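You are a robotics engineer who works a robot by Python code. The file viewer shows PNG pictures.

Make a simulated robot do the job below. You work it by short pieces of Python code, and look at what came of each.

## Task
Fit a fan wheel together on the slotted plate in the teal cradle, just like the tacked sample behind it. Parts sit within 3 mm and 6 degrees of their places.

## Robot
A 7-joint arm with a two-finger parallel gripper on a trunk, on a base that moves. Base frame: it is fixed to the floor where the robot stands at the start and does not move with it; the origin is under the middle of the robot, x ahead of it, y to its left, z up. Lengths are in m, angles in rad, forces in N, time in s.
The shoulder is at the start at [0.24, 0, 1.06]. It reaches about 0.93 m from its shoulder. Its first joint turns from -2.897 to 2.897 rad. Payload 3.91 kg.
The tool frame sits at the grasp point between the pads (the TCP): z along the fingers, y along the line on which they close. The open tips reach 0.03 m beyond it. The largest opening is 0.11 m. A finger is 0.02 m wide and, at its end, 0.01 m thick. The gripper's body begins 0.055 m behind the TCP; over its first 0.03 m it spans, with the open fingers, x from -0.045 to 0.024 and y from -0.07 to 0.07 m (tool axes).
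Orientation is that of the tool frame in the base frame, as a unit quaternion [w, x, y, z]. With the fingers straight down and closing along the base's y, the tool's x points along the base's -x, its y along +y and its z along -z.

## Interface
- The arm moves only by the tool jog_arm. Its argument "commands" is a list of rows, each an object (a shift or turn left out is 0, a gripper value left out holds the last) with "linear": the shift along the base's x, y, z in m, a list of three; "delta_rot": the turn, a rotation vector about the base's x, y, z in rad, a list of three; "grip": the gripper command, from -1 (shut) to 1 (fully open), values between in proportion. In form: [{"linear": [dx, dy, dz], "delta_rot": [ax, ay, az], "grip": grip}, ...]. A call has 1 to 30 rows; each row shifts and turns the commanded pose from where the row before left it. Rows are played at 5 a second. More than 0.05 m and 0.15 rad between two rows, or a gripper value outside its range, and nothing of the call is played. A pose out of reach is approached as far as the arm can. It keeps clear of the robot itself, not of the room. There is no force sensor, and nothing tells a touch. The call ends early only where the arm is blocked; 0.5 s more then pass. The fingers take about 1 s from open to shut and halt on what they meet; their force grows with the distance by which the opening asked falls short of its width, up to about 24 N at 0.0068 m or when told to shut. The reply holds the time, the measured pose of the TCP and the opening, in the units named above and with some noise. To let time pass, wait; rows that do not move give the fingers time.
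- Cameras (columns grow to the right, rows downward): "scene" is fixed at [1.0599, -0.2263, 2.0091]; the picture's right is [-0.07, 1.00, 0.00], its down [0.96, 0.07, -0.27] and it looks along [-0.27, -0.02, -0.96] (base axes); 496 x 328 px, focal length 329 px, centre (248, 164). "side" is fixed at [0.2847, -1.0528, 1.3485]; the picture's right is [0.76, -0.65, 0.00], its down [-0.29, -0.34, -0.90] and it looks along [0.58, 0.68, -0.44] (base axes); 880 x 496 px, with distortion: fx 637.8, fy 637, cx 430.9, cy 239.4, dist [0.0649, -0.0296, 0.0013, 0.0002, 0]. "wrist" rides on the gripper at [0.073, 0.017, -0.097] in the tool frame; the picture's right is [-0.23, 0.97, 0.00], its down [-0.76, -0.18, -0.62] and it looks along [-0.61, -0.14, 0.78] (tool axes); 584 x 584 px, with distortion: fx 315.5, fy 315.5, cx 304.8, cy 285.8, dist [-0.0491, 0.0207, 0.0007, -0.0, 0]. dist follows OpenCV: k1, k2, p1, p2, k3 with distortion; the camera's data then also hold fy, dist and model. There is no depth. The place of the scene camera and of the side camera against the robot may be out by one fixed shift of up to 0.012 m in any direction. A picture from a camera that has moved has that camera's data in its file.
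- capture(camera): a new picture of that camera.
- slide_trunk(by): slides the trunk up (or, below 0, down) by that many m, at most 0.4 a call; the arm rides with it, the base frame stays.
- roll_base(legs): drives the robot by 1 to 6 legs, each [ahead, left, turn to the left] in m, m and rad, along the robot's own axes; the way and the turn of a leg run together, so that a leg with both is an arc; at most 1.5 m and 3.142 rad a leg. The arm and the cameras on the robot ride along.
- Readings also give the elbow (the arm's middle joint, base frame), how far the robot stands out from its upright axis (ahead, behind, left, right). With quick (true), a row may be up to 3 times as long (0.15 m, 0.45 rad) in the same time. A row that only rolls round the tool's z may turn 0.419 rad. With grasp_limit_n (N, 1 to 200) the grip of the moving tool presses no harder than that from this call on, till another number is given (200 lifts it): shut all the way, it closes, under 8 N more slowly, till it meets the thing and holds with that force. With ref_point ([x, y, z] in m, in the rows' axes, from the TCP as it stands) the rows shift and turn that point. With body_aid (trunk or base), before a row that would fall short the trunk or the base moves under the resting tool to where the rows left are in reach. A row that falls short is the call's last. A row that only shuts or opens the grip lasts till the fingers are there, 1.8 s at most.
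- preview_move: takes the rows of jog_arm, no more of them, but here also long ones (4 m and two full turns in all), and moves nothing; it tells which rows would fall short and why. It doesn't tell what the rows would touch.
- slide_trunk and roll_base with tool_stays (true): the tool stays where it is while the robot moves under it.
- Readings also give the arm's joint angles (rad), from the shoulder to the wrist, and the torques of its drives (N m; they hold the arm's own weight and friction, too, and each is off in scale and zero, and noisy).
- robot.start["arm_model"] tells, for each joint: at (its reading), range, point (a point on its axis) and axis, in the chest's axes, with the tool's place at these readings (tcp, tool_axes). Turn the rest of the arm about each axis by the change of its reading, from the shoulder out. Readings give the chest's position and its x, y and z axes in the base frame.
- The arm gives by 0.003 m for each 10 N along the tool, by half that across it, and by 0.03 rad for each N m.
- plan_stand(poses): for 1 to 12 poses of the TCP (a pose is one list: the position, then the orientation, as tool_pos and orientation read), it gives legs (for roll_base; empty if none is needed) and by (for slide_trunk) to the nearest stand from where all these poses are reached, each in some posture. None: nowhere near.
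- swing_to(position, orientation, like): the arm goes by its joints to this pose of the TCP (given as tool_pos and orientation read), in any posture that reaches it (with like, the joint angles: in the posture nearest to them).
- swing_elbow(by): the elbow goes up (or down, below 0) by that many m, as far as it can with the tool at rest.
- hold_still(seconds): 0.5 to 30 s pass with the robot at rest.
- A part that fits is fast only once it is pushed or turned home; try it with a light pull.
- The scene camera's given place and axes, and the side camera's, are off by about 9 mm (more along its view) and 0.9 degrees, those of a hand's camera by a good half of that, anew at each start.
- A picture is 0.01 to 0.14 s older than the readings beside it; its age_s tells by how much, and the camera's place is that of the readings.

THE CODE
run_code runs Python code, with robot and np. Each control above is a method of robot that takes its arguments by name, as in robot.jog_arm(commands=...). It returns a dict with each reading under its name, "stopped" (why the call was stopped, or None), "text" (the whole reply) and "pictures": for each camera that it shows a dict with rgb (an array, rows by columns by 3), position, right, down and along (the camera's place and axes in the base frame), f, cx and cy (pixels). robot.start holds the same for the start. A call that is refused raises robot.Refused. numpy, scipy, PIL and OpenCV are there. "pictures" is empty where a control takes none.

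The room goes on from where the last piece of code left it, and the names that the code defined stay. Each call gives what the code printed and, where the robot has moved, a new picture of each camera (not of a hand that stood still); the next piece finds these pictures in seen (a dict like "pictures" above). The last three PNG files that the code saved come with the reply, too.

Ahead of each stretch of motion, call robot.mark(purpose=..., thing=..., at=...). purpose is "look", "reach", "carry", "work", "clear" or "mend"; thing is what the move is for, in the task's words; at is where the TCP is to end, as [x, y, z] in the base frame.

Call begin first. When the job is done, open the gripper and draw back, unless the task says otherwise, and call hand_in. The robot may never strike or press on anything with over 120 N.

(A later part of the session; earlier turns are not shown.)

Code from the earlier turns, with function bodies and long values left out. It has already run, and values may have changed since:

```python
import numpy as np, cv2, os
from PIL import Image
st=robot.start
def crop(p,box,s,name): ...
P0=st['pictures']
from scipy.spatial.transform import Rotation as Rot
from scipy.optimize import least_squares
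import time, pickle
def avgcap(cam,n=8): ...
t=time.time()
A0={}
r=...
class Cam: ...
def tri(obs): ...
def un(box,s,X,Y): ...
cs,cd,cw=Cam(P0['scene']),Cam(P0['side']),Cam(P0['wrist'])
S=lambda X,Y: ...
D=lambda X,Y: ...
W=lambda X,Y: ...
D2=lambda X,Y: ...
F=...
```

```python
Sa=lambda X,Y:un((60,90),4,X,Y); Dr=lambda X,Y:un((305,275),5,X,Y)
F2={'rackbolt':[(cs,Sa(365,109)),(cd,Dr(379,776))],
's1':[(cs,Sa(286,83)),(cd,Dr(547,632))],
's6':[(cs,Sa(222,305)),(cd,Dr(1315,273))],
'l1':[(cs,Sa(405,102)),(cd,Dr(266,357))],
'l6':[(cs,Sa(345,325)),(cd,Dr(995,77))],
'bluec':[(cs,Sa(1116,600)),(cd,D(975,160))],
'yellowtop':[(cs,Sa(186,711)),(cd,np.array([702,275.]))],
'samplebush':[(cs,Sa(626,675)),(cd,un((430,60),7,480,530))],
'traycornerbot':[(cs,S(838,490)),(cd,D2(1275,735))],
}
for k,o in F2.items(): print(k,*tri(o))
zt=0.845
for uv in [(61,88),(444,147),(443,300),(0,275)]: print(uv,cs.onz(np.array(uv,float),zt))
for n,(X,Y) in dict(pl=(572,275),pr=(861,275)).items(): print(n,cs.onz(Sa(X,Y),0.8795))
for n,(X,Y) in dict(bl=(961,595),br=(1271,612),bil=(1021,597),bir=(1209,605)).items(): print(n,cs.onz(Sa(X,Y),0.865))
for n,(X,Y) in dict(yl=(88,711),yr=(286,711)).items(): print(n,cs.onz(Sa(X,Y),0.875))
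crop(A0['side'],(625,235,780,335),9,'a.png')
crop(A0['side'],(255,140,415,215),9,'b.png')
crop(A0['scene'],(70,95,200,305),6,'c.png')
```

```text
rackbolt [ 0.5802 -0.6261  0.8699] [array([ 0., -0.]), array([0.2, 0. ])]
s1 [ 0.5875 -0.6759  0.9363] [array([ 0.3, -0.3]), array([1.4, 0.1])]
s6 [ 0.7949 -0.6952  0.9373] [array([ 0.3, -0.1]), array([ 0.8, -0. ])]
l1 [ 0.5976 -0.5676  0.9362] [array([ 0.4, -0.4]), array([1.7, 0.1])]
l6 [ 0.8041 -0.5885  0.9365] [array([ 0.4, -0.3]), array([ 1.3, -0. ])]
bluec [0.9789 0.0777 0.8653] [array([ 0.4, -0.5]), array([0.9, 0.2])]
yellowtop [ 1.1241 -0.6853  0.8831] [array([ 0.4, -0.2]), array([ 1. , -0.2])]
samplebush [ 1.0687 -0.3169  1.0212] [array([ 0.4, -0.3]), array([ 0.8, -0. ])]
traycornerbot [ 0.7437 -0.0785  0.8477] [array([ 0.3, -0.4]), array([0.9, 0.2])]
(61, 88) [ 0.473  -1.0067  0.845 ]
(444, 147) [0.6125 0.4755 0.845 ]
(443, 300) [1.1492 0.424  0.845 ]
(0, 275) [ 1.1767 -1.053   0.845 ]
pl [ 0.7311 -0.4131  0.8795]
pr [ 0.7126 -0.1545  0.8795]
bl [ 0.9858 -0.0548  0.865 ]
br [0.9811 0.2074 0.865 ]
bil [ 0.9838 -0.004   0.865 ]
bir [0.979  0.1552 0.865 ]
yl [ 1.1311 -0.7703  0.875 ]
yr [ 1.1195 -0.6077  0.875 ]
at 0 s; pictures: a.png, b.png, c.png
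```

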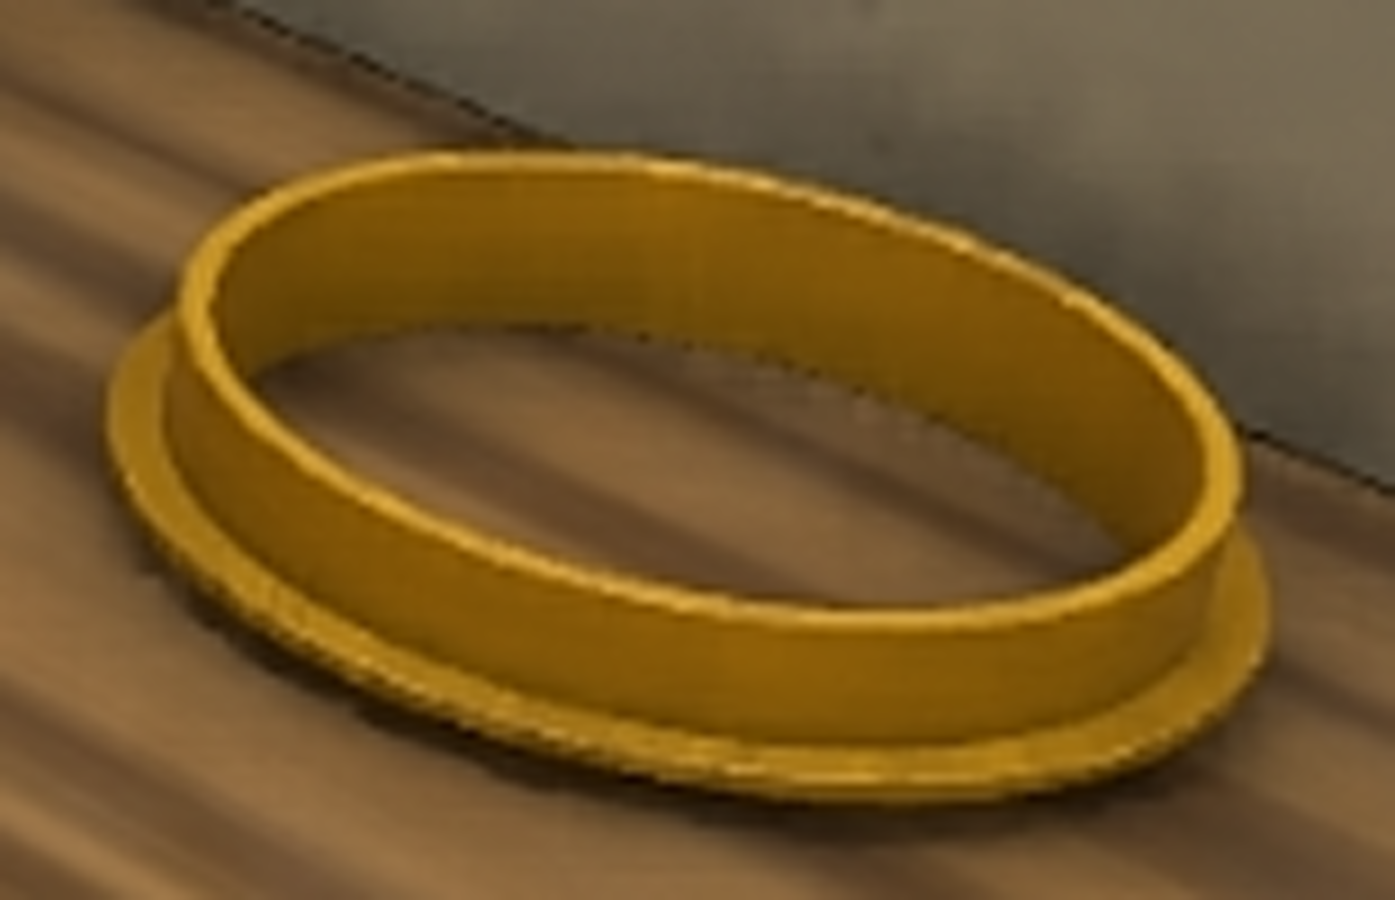

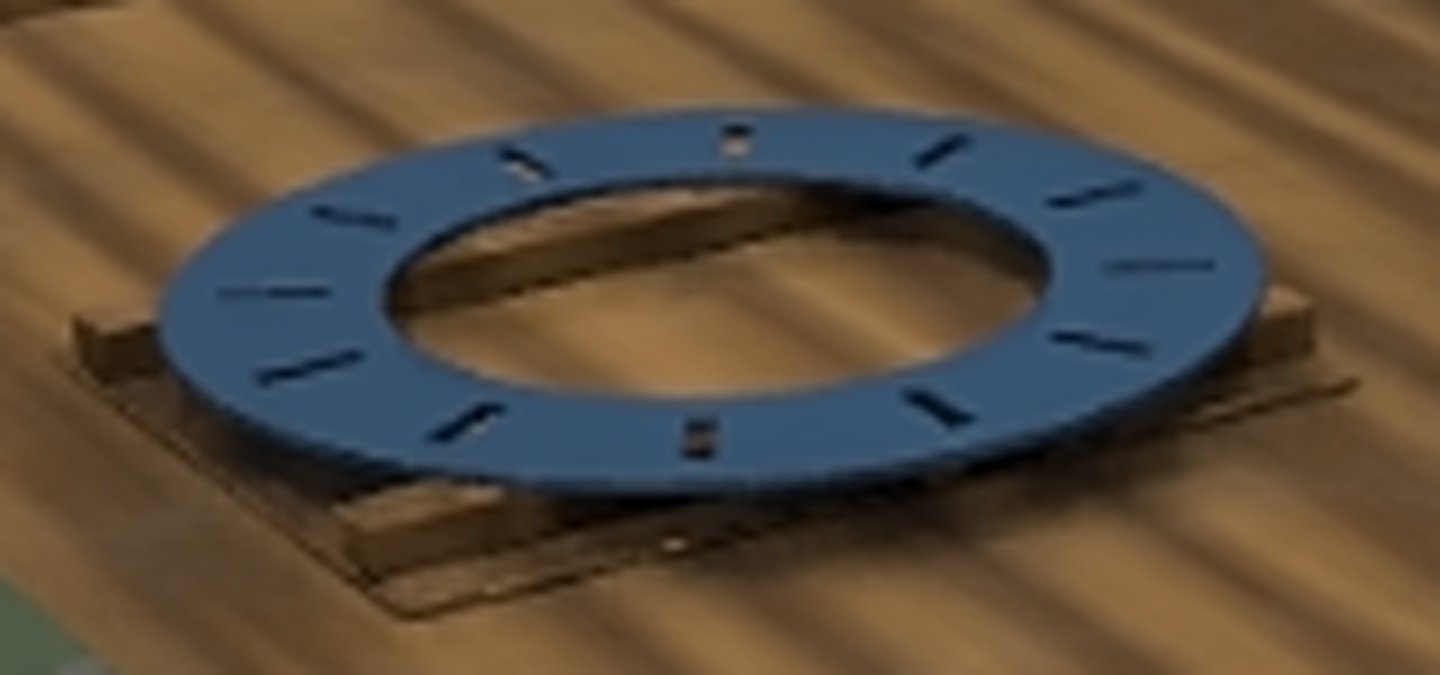

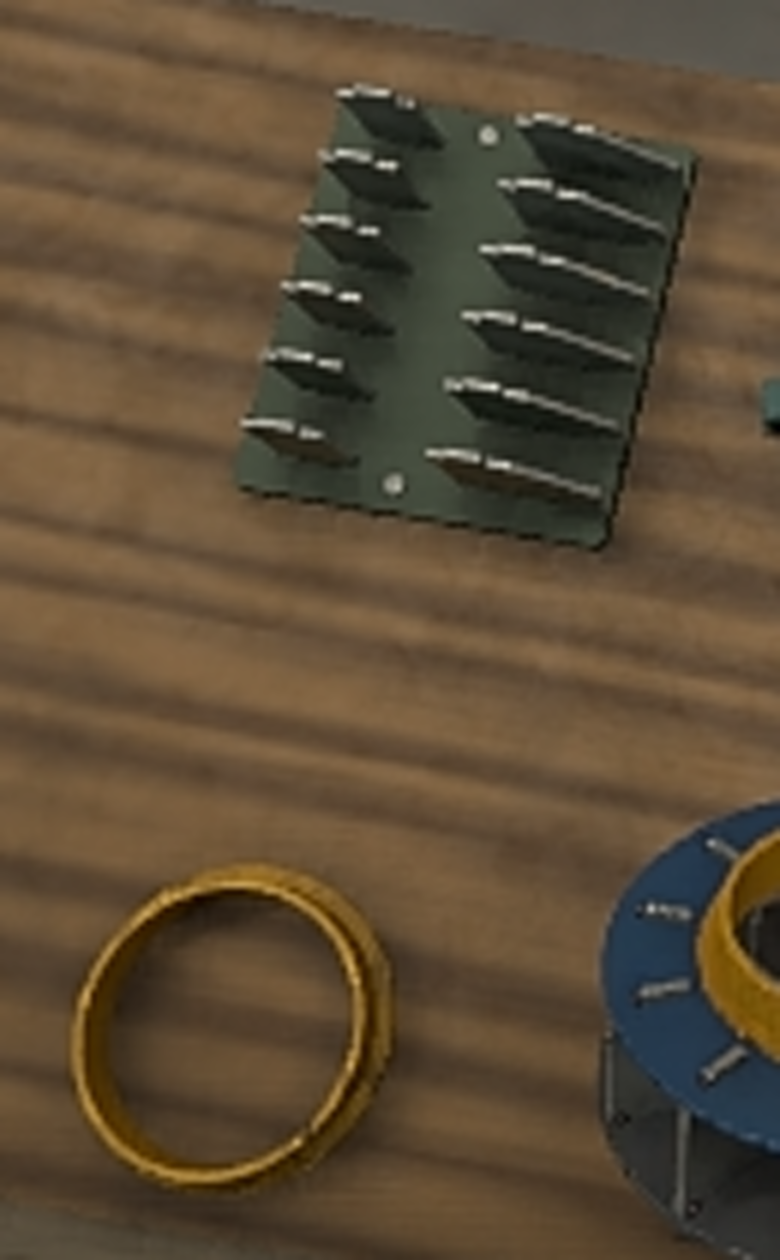

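```python
AM=st['arm_model']; q0=np.array(AM['at']); QR=np.array(AM['range']); PT=np.array(AM['point']); AX=np.array(AM['axis']); AX/=np.linalg.norm(AX,axis=1)[:,None]
print(st['orientation'],st['tool_pos'])
def fk(q):
    R=np.eye(3); t=np.zeros(3); pts=[]
    for i in range(7):
        pts.append(R@PT[i]+t)
        Ri=Rot.from_rotvec(AX[i]*(q[i]-q0[i])).as_matrix(); ti=PT[i]-Ri@PT[i]
        t=R@ti+t; R=R@Ri
    return R@np.array(AM['tcp'])+t, R@np.array(AM['tool_axes']).T, np.array(pts)
def Rdown(yaw): return Rot.from_euler('z',yaw).as_matrix()@np.diag([-1.,1,-1])
def quat(R): x,y,z,w=Rot.from_matrix(R).as_quat(); return [float(w),float(x),float(y),float(z)]
def q2R(q): return Rot.from_quat([q[1],q[2],q[3],q[0]]).as_matrix()
def ik(p,R,qs,chest):
    def f(q):
        t,Rq,_=fk(q); return np.r_[(t+chest-p)*10,Rot.from_matrix(Rq@R.T).as_rotvec()*3,(q-qs)*0.01]
    r=least_squares(f,np.clip(qs,QR[:,0]+1e-3,QR[:,1]-1e-3),bounds=(QR[:,0],QR[:,1])); return r.x,np.linalg.norm(r.fun[:6])
for base in [(0.08,-0.30),(0.12,-0.30)]:
    ch=np.array([0.14+base[0],base[1],1.059]); print(base)
    for n,p,y in [('hub',(0.706,0.085,0.92),0),('plate',(0.716,-0.285,0.92),0),('near',(0.61,-0.275,0.93),0),('rack1',(0.59,-0.676,0.93),1.48),('rack1',(0.59,-0.676,0.93),-1.66),('rack6',(0.795,-0.695,0.93),1.48),('rack6',(0.795,-0.695,0.93),-1.66),('blue',(0.885,0.03,0.885),-1.1)]:
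        q,e=ik(np.array(p),Rdown(y),q0,ch); print(n,y,q.round(2),round(e,3),(fk(q)[2][3]+ch).round(2))
ps=[list(p)+quat(Rdown(y)) for p,y in [((0.706,0.085,0.92),0),((0.61,-0.275,0.93),0),((0.82,-0.29,0.93),0),((0.59,-0.676,0.93),1.48),((0.795,-0.695,0.93),1.48),((0.885,0.03,0.885),-1.1)]]
print(robot.plan_stand(poses=ps)['text'])
print(robot.plan_stand(poses=ps+[[1.055,-0.65,0.89]+quat(Rdown(1.1))])['text'])
```

```text
[0.0, 0.0, 1.0, 0.003] [0.4589, 0.1427, 1.1265]
(0.08, -0.3)
hub 0 [ 0.03  1.68 -1.51  1.61 -1.46  1.63 -1.55] 0.0 [ 0.68 -0.27  1.1 ]
plate 0 [ 1.04  1.62 -1.41  2.16 -1.44  1.68 -2.01] 0.0 [ 0.53 -0.59  1.08]
near 0 [ 1.14  1.58 -1.3   2.48 -1.35  1.73 -1.79] 0.0 [ 0.5  -0.61  1.07]
rack1 1.48 [ 1.54  1.59 -1.37  2.57 -1.53  2.01 -3.  ] 3.2 [ 0.37 -0.66  1.07]
rack1 -1.66 [ 1.91  1.62 -1.4   1.93 -1.47  1.71 -1.45] 0.0 [ 0.23 -0.65  1.08]
rack6 1.48 [ 1.26  2.16 -2.57  1.43 -2.86 -0.72 -2.62] 2.055 [ 0.44 -0.59  1.24]
rack6 -1.66 [ 1.33  1.68 -1.51  1.27 -1.49  1.66 -1.54] 0.0 [ 0.44 -0.64  1.1 ]
blue -1.1 [ 0.01  1.63 -1.57  1.07 -1.52  1.6  -0.98] 0.0 [ 0.68 -0.27  1.08]
(0.12, -0.3)
hub 0 [ 0.03  1.69 -1.5   1.73 -1.44  1.62 -1.44] 0.0 [ 0.72 -0.28  1.1 ]
plate 0 [ 1.1   1.61 -1.39  2.29 -1.42  1.69 -1.94] 0.0 [ 0.55 -0.6   1.08]
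near 0 [ 1.14  1.47 -1.23  2.57 -1.32  1.84 -1.7 ] 0.081 [ 0.54 -0.61  1.03]
rack1 1.48 [ 1.56  1.6  -1.35  2.57 -1.47  2.01 -3.  ] 3.189 [ 0.4  -0.66  1.08]
rack1 -1.66 [ 2.02  1.59 -1.38  2.   -1.47  1.73 -1.49] 0.0 [ 0.24 -0.64  1.07]
rack6 1.48 [ 1.31  2.16 -2.57  1.47 -2.86 -0.71 -2.67] 2.081 [ 0.46 -0.6   1.24]
rack6 -1.66 [ 1.45  1.67 -1.49  1.42 -1.48  1.66 -1.51] 0.0 [ 0.44 -0.65  1.1 ]
blue -1.1 [ 0.08  1.63 -1.57  1.27 -1.51  1.59 -0.84] 0.0 [ 0.72 -0.29  1.08]
legs: [[0.225, -0.3, 0.0]]
by: -0.2
legs: [[0.3, -0.45, 0.0], [0.0, 0.0, 0.262]]
by: -0.2
at 0 s; pictures: scene, wrist, side
```

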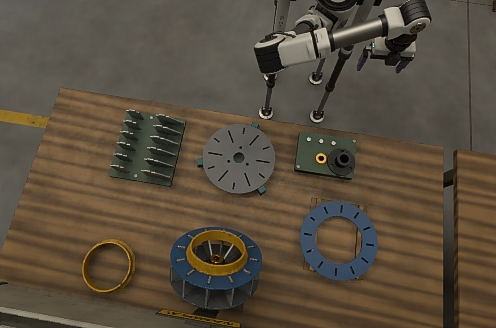

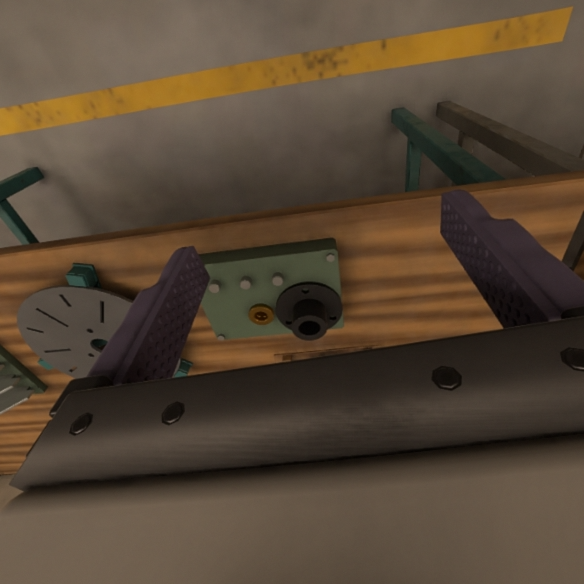

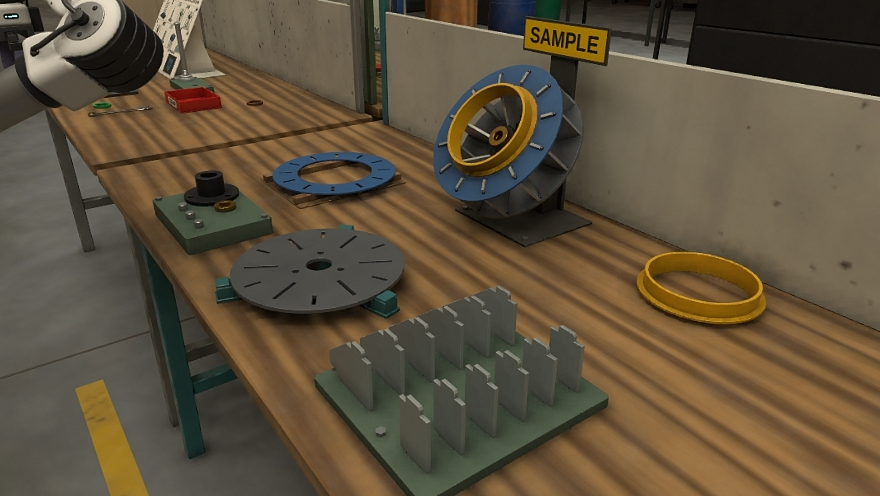

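```python
VIEWS=[]
def keep(r,tag):
    p=dict(r['pictures']['wrist']) if 'wrist' in r.get('pictures',{}) else dict(robot.capture(camera='wrist')['pictures']['wrist'])
    p['tag']=tag; p['tool_pos']=r.get('tool_pos'); p['ori']=r.get('orientation'); p['q']=r.get('joint angles'); p['width']=r.get('width'); p['chest']=r.get('chest position')
    VIEWS.append(p); return len(VIEWS)-1
keep(st,'start')
robot.mark(purpose='reach',thing='hub',at=[0.54,-0.157,1.127])
r=robot.roll_base(legs=[[0.08,-0.30,0.0]])
print(r['text']); keep(r,'stand')
```

```text
time_s: 2.9
tool_pos: [0.5366, -0.1494, 1.128]
orientation: [0.0, -0.001, 1.0, 0.003]
width: 0.11
joint angles: [0.702, 1.922, -0.831, 2.239, -0.81, 1.855, -1.349]
joint torques: [-0.1, 9.93, 8.64, -3.95, -0.08, 0.02, -0.03]
elbow: [0.5879, -0.4859, 1.2091]
trunk travel left (down, up): [-0.575, 0.107]
robot x, y, heading: [0.0766, -0.2947, 0.002]
stands out: [0.581, 0.34, 0.34, 0.34]
chest position: [0.2182, -0.2938, 1.0609]
chest axes: [[1.0, 0.001, 0.0002], [-0.001, 1.0, -0.0004], [-0.0002, 0.0004, 1.0]]
at 3 s; pictures: scene, wrist, side
```

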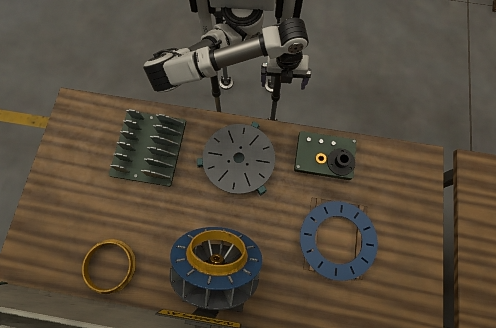

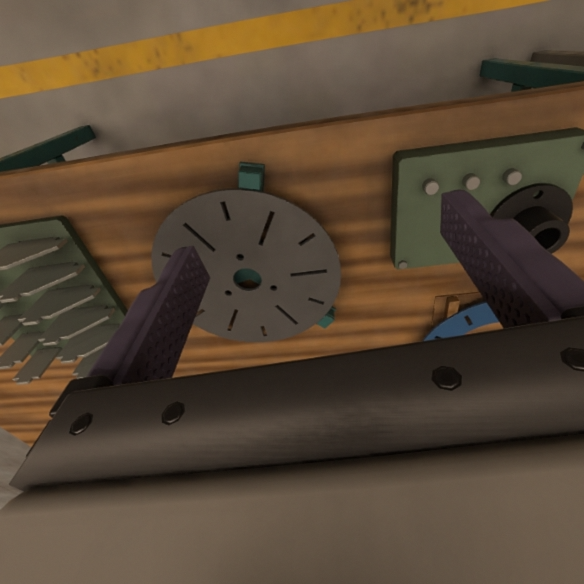

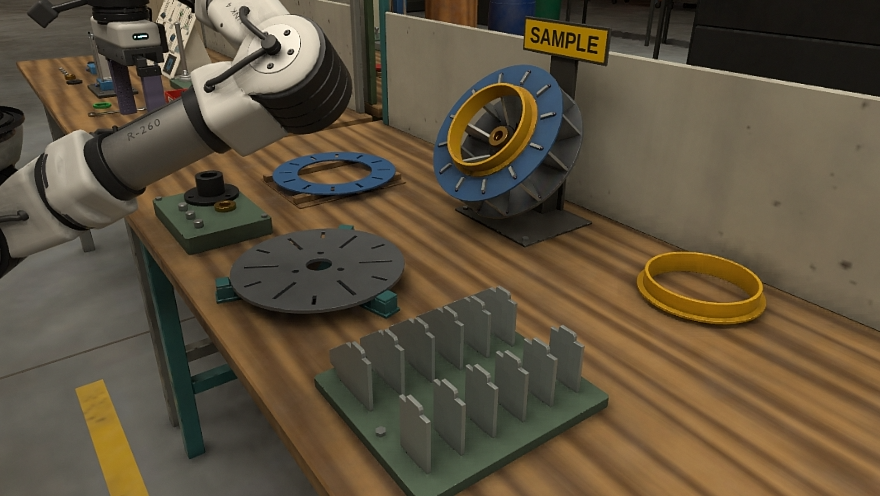

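```python
Sb=lambda X,Y:un((160,215),10,X,Y); Db=lambda X,Y:un((430,60),7,X,Y)
# sample: tabs (12) in side picture, blue rim in both
rimS=[Sb(*p) for p in [(101,420),(560,119),(1026,430),(600,748),(240,640),(930,640),(280,185),(850,190)]]
rimD=[Db(*p) for p in [(22,710),(285,988),(660,32),(932,330),(830,645),(620,870),(140,385),(330,165)]]
def circ_res(c,uvs,C,n,Rr):
    d=c.ray(np.array(uvs)); t=((C-c.pos)@n)/(d@n); X=c.pos+d*t[:,None]; return np.linalg.norm(X-C,axis=1)-Rr
def f(x):
    n=np.array([x[3],x[4],1]);n/=np.linalg.norm(n); return np.r_[circ_res(cs,rimS,x[:3],n,.13),circ_res(cd,rimD,x[:3],n,.13)]
s=least_squares(f,[1.05,-0.32,1.03,-1,0.1]); SC=s.x[:3]; SN=np.array([s.x[3],s.x[4],1]);SN/=np.linalg.norm(SN); print(SC,SN,s.fun)
e1=np.cross([0,0,1],SN);e1/=np.linalg.norm(e1);e2=np.cross(SN,e1)
im=cv2.resize(A0['side']['rgb'][60:225,430:590],None,fx=7,fy=7,interpolation=cv2.INTER_CUBIC)
im=np.clip((im/255.)**0.6*255,0,255).astype(np.uint8)
for h,rr in [(-0.055,.038),(-0.065,.049)]:
  for a in np.radians(np.arange(0,360,15)):
    uv=cd.proj(SC+SN*h+rr*(np.cos(a)*e1+np.sin(a)*e2)); p=((uv-[430,60]+.5)*7-.5)
    cv2.circle(im,tuple(int(v) for v in p),2,(255,0,0) if rr<.04 else (0,255,0),-1)
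Image.fromarray(im).save('a.png')
crop(VIEWS[1],(140,150,360,350),6,'b.png')
```

```text
[ 1.0574 -0.3153  1.0299] [-0.7535  0.0606  0.6546] [ 0.0027  0.0004  0.0005  0.0005 -0.0002  0.001  -0.0015  0.0022  0.0021  0.0014  0.0029 -0.0007 -0.0001  0.0007 -0.0038  0.0009]
at 3 s; pictures: a.png, b.png
```

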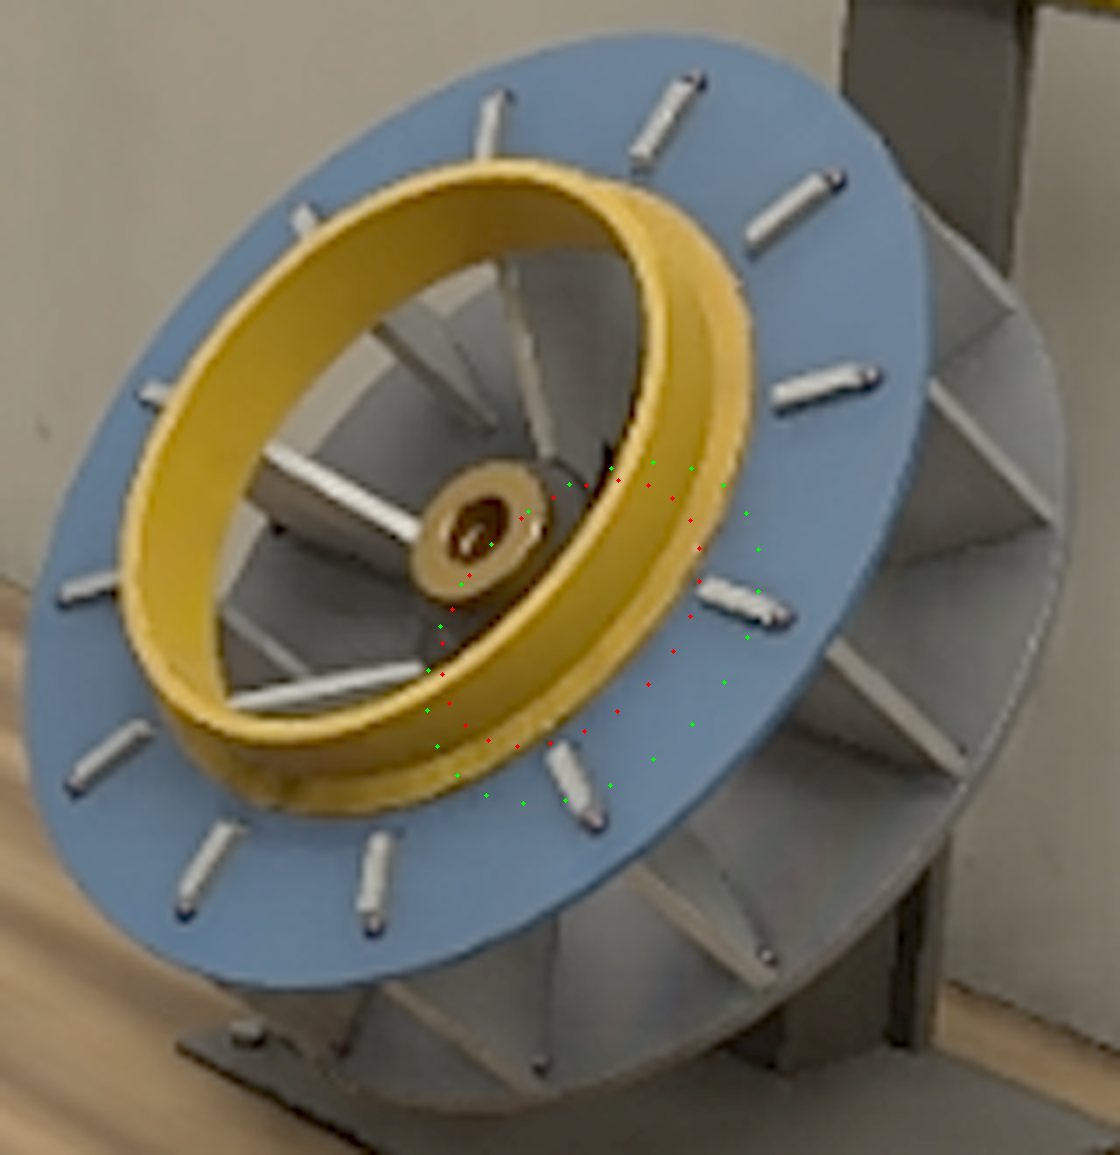

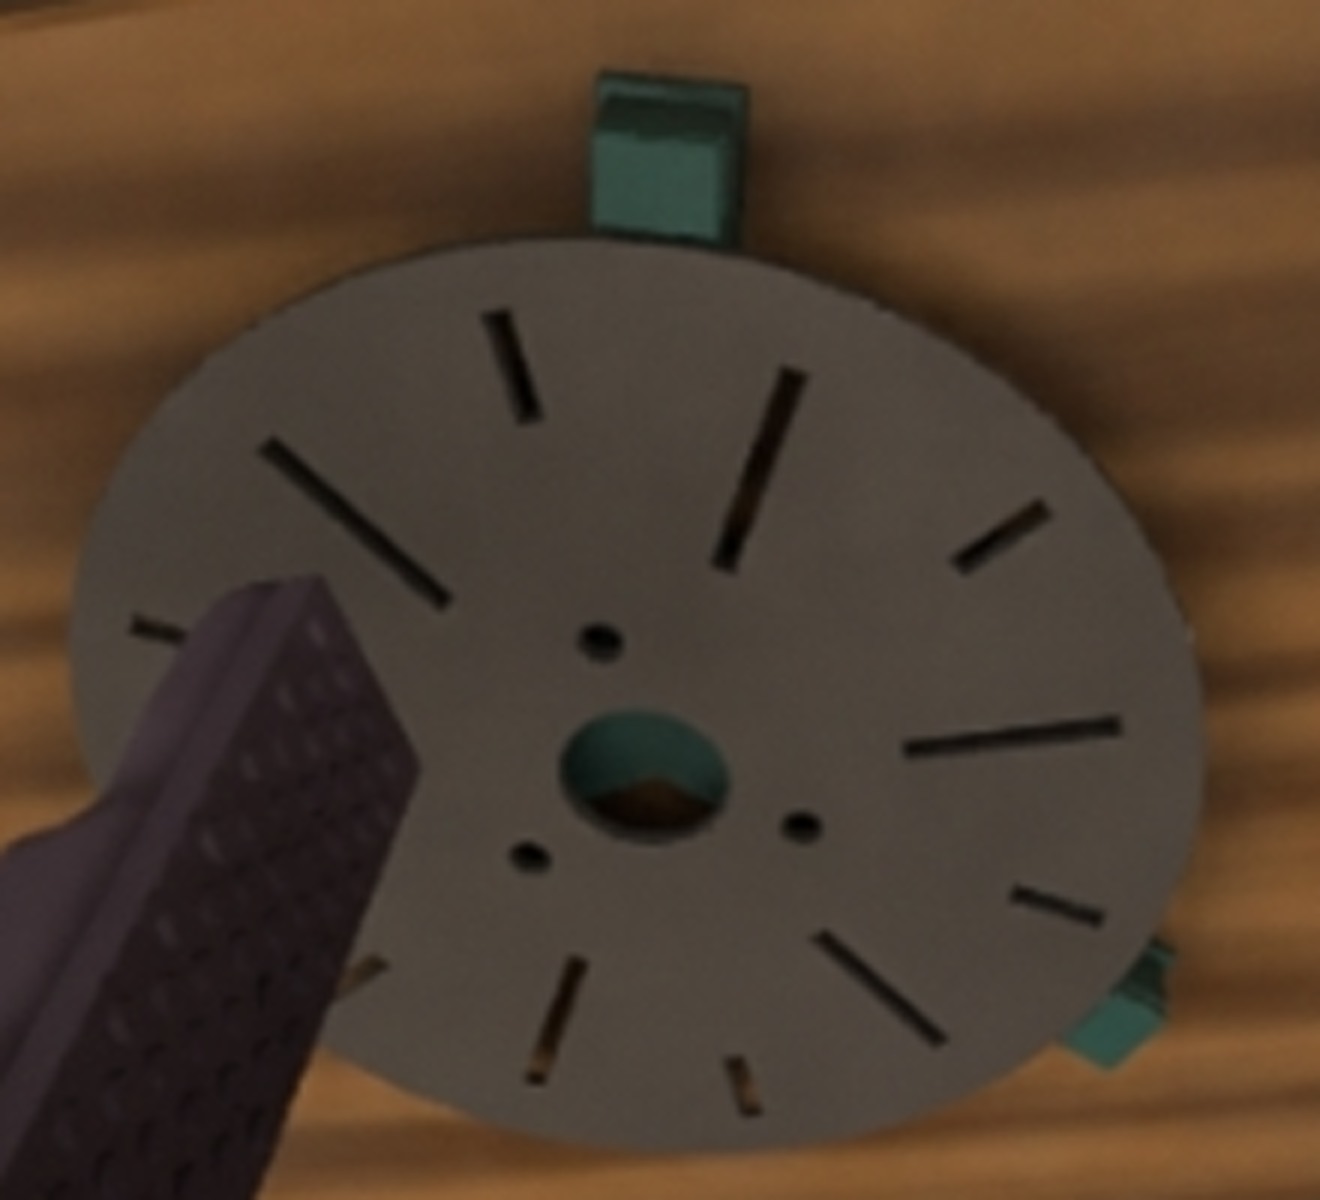

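```python
from scipy.interpolate import CubicSpline
CMD={'p':np.array([0.5372,-0.1505,1.1272]),'yaw':0.0,'R':Rdown(0.0),'g':1.0}
CMD['R']=q2R([0,-0.0005,1,0.003])
LOG=[]
def w2g(w): return float(np.clip(w/0.11*2-1,-1,1))
def rows_from(Ps,Rs,Gs):
    rows=[];p=CMD['p'];R=CMD['R']
    for a,b,g in zip(Ps,Rs,Gs):
        rows.append({'linear':[float(v) for v in a-p],'delta_rot':[float(v) for v in Rot.from_matrix(b@R.T).as_rotvec()],'grip':float(g)}); p=a;R=b
    return rows
def play(Ps,Rs,Gs,preview=False,show=True,**kw):
    rows=rows_from(Ps,Rs,Gs)
    if preview: return robot.preview_move(commands=rows)
    for i in range(0,len(rows),30):
        r=robot.jog_arm(commands=rows[i:i+30],**kw)
        if r['stopped']: break
    CMD['p']=np.array(Ps[-1]);CMD['R']=Rs[-1];CMD['g']=Gs[-1]
    e=np.array(r['tool_pos'])-CMD['p']; er=Rot.from_matrix(q2R(r['orientation'])@CMD['R'].T).as_rotvec()
    LOG.append((CMD['p'].copy(),CMD['R'].copy(),{k:v for k,v in r.items() if k!='pictures'}))
    if show: print('t',r['time_s'],'n',len(rows),'pos',r['tool_pos'],'err mm',(e*1e3).round(1),'rot mrad',(er*1e3).round(0),'w',r['width'],'stopped',r['stopped'],'q',np.round(r['joint angles'],2),'elb',r['elbow'])
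    if r['stopped']: print(r['text'])
    return r
def prof(n):
    k=min(3,n//2); v=np.ones(n)
    for i in range(k): v[i]=v[n-1-i]=(i+1)/(k+1)
    return np.cumsum(v)/v.sum()
def line(p,R=None,g=None,v=0.045,w=0.14,nmin=1):
    p=np.array(p,float); R=CMD['R'] if R is None else R; g=CMD['g'] if g is None else g
    rv=Rot.from_matrix(R@CMD['R'].T).as_rotvec(); d=p-CMD['p']; n=nmin
    while True:
        s=prof(n); m=np.diff(np.r_[0,s]).max()
        if m*np.linalg.norm(d)<=v and m*np.linalg.norm(rv)<=w: break
        n+=1
    return [CMD['p']+d*t for t in s],[Rot.from_rotvec(rv*t).as_matrix()@CMD['R'] for t in s],[g]*n
Rl=Rot.from_euler('y',-0.45).as_matrix()@Rdown(0)
pl=line([0.70,-0.17,1.19],Rl)
print(play(*pl,preview=True)['text'])
robot.mark(purpose='look',thing='tacked sample',at=[0.70,-0.17,1.19])
r=play(*pl); print(r['text']); i=keep(r,'sample')
crop(VIEWS[i],(170,190,390,400),6,'a.png')
```

```text
every row is in reach
t 4.5 n 6 pos [0.7015, -0.1738, 1.1888] err mm [ 1.5 -3.8 -1.2] rot mrad [-3.  0. -5.] w 0.11 stopped None q [ 0.78  1.99 -0.89  2.   -1.33  1.87 -1.78] elb [0.5669, -0.498, 1.227]
time_s: 4.5
tool_pos: [0.7015, -0.1738, 1.1888]
orientation: [0.223, 0.002, 0.975, -0.002]
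width: 0.11
joint angles: [0.78, 1.99, -0.894, 2.005, -1.332, 1.869, -1.78]
joint torques: [0.64, 10.71, 10.31, -3.61, -0.48, -0.18, -0.05]
elbow: [0.5669, -0.498, 1.227]
joints allow a turn about the tool's z of: [4.712, -1.222]
trunk travel left (down, up): [-0.575, 0.107]
robot x, y, heading: [0.0767, -0.2951, 0.002]
stands out: [0.646, 0.34, 0.34, 0.34]
chest position: [0.2186, -0.2946, 1.0598]
chest axes: [[1.0, 0.0009, 0.0], [-0.0009, 1.0, 0.0], [0.0, 0.0, 1.0]]
at 5 s; pictures: scene, wrist, side, a.png
```

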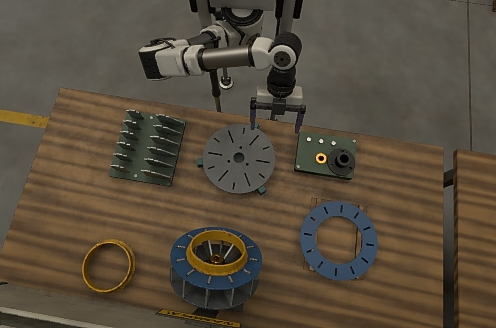

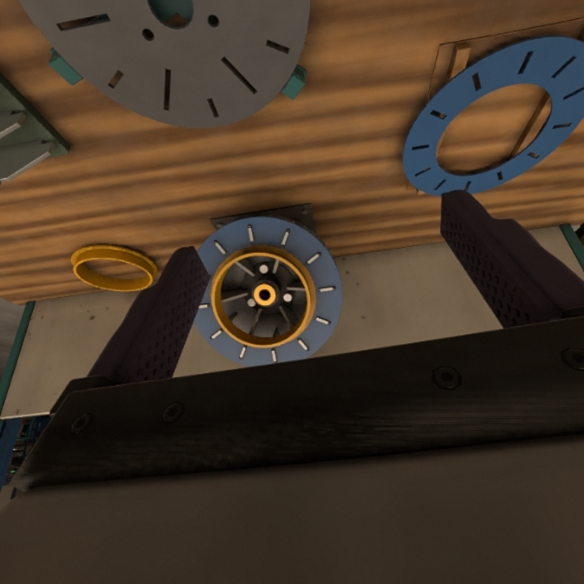

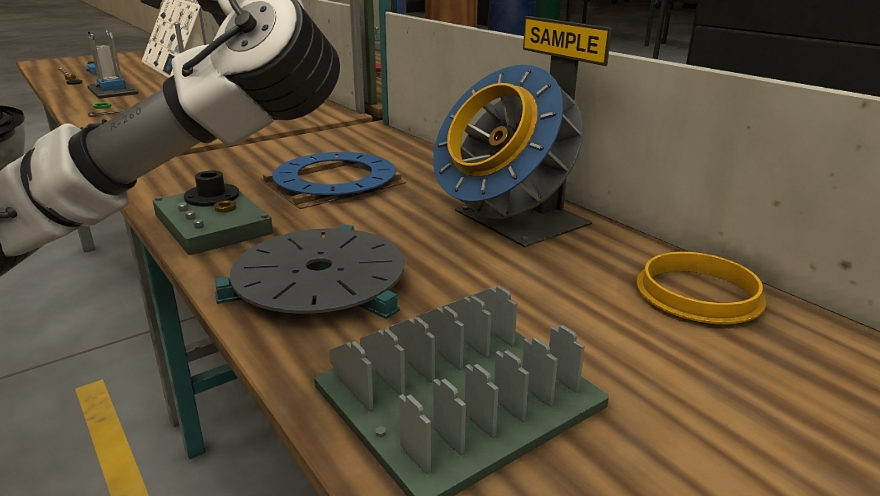

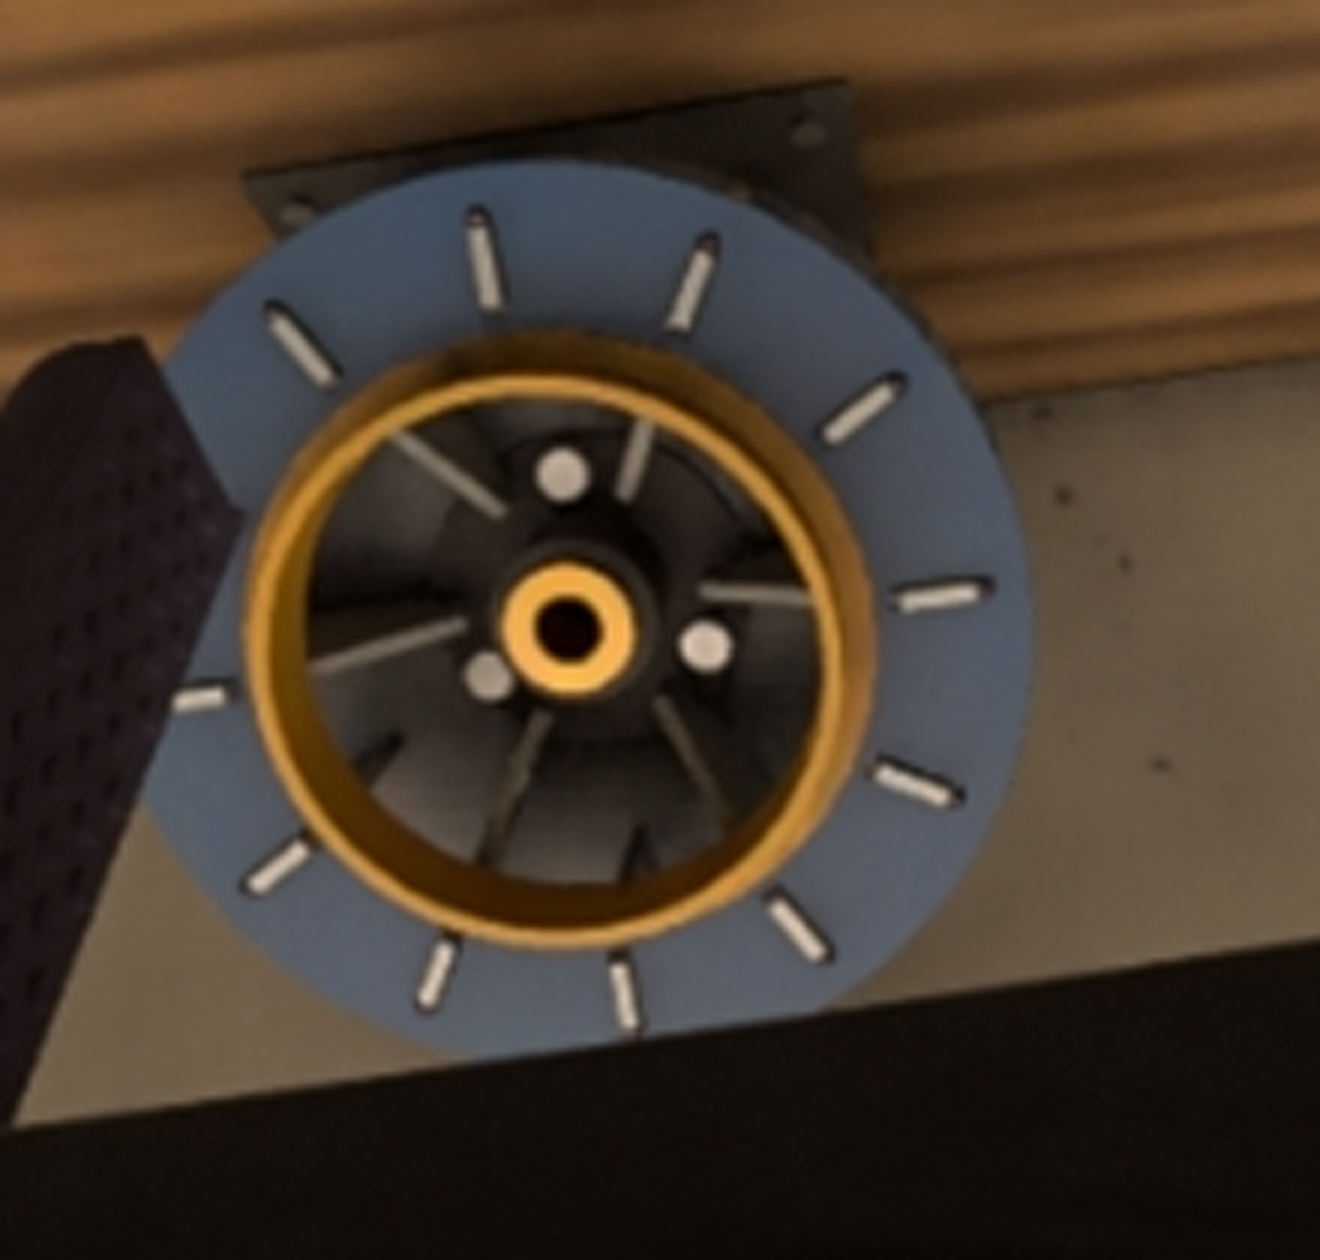

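```python
for v in VIEWS:
    c=Cam(v); Rt=q2R(v['ori']); print(v['tag'],v['position'],Rt.T@(c.pos-v['tool_pos']),Rot.from_matrix(Rt.T@c.R).as_rotvec(),v['age_s'])
    t,Rq,_=fk(np.array(v['q'])); print('   fk-tool',(t+v['chest']-np.array(v['tool_pos']))*1e3,Rot.from_matrix(Rq@Rt.T).as_rotvec()*1e3)
for k in range(4):
    rr=robot.capture(camera='wrist'); p=rr['pictures']['wrist']; print(list(rr.keys()),p['position'],p['right'],p['along'],p['age_s'],p['rgb'].mean())
print(seen['wrist']['position'],seen['wrist']['age_s'])
pv=robot.preview_move(commands=[{'linear':[0,0,0.001]}]); print(pv)
```

```text
start [0.3873 0.1592 1.2234] [ 0.0716  0.0171 -0.0968] [-0.4756 -0.6067  1.724 ] 0.12
   fk-tool [ 1.8791  1.952  -0.8673] [-2.2686 -0.7173 -2.6681]
stand [ 0.4661 -0.1355  1.2237] [ 0.0705  0.0146 -0.0956] [-0.4753 -0.6073  1.7253] 0.113
   fk-tool [ 1.6791 -0.948  -0.3673] [-2.2678 -0.7135 -4.6681]
sample [ 0.5947 -0.1566  1.2442] [ 0.0722  0.0165 -0.0964] [-0.4756 -0.6026  1.7242] 0.125
   fk-tool [ 0.3635 -0.3054 -0.2895] [-0.2089  1.8804 -3.8182]
['stopped', 'text', 'taken', 'pictures'] [ 0.5947 -0.1566  1.2442] [0.2107 0.9729 0.0948] [ 0.8848 -0.1486 -0.4416] 0.125 52.45214666604116
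['stopped', 'text', 'taken', 'pictures'] [ 0.5947 -0.1566  1.2442] [0.2107 0.9729 0.0948] [ 0.8848 -0.1486 -0.4416] 0.125 48.545682624945265
['stopped', 'text', 'taken', 'pictures'] [ 0.5947 -0.1566  1.2442] [0.2107 0.9729 0.0948] [ 0.8848 -0.1486 -0.4416] 0.125 59.55068864546194
['stopped', 'text', 'taken', 'pictures'] [ 0.5947 -0.1566  1.2442] [0.2107 0.9729 0.0948] [ 0.8848 -0.1486 -0.4416] 0.125 48.10115640833177
[ 0.5947 -0.1566  1.2442] 0.125
{'stopped': None, 'text': 'every row is in reach', 'every row is in reach': '', 'pictures': {}}
at 5 s; pictures: scene, wrist, side
```

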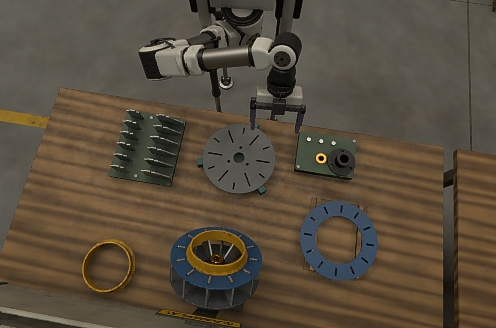

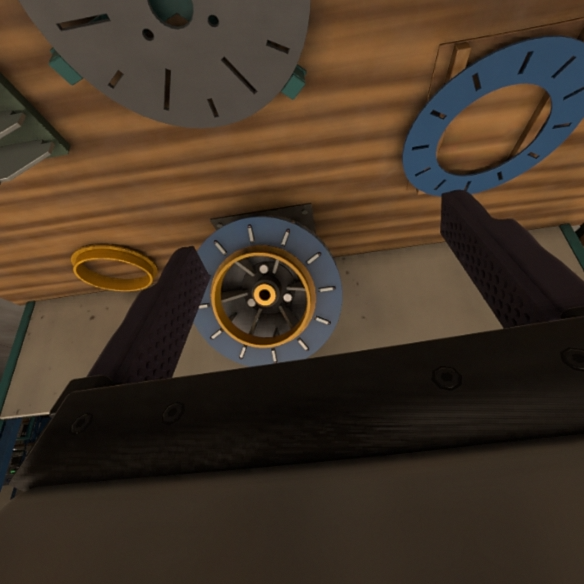

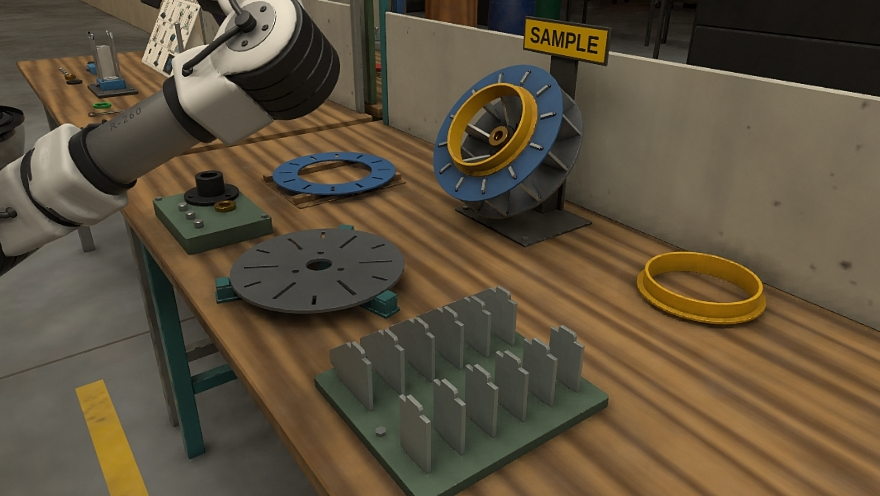

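```python
MT=np.array([0.0726,0.0167,-0.0968]); MR=Rot.from_rotvec([-0.4755,-0.6058,1.7245]).as_matrix()
def toolpose(v):
    c=Cam(v); R=c.R@MR.T; return c.pos-R@MT,R
def meas(r=None):
    v=r['pictures']['wrist'] if (r is not None and 'wrist' in r['pictures']) else robot.capture(camera='wrist')['pictures']['wrist']
    return toolpose(v)
def yawof(R): x=-R[:,0]; return np.arctan2(x[1],x[0])
def rep(r):
    p,R=meas(r); print('   cam-derived',p.round(4),'err mm',((p-CMD['p'])*1e3).round(2),'rot mrad',(Rot.from_matrix(R@CMD['R'].T).as_rotvec()*1e3).round(1)); return p,R
p,R=toolpose(VIEWS[2]); print(p,Rot.from_matrix(R@CMD['R'].T).as_rotvec())
CMD['p']=p;CMD['R']=R
pl=line([0.695,0.082,1.005],Rdown(-0.09),g=w2g(0.08))
print(play(*pl,preview=True)['text'])
robot.mark(purpose='reach',thing='hub',at=[0.705,0.088,0.915])
r=play(*pl); rep(r); i=keep(r,'abovehub')
crop(VIEWS[i],(130,60,480,380),4,'a.png')
```

```text
[ 0.702  -0.1737  1.1884] [-0.0019  0.002  -0.0028]
every row is in reach
t 6.9 n 10 pos [0.6935, 0.0864, 1.0022] err mm [-1.5  4.4 -2.8] rot mrad [-4. -2. -0.] w 0.0802 stopped None q [ 0.04  1.85 -1.46  1.59 -1.29  1.67 -1.46] elb [0.6634, -0.2693, 1.167]
   cam-derived [0.6928 0.0866 1.0035] err mm [-2.24  4.61 -1.48] rot mrad [-0.7 -2.8  3.4]
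at 7 s; pictures: scene, wrist, side, a.png
```

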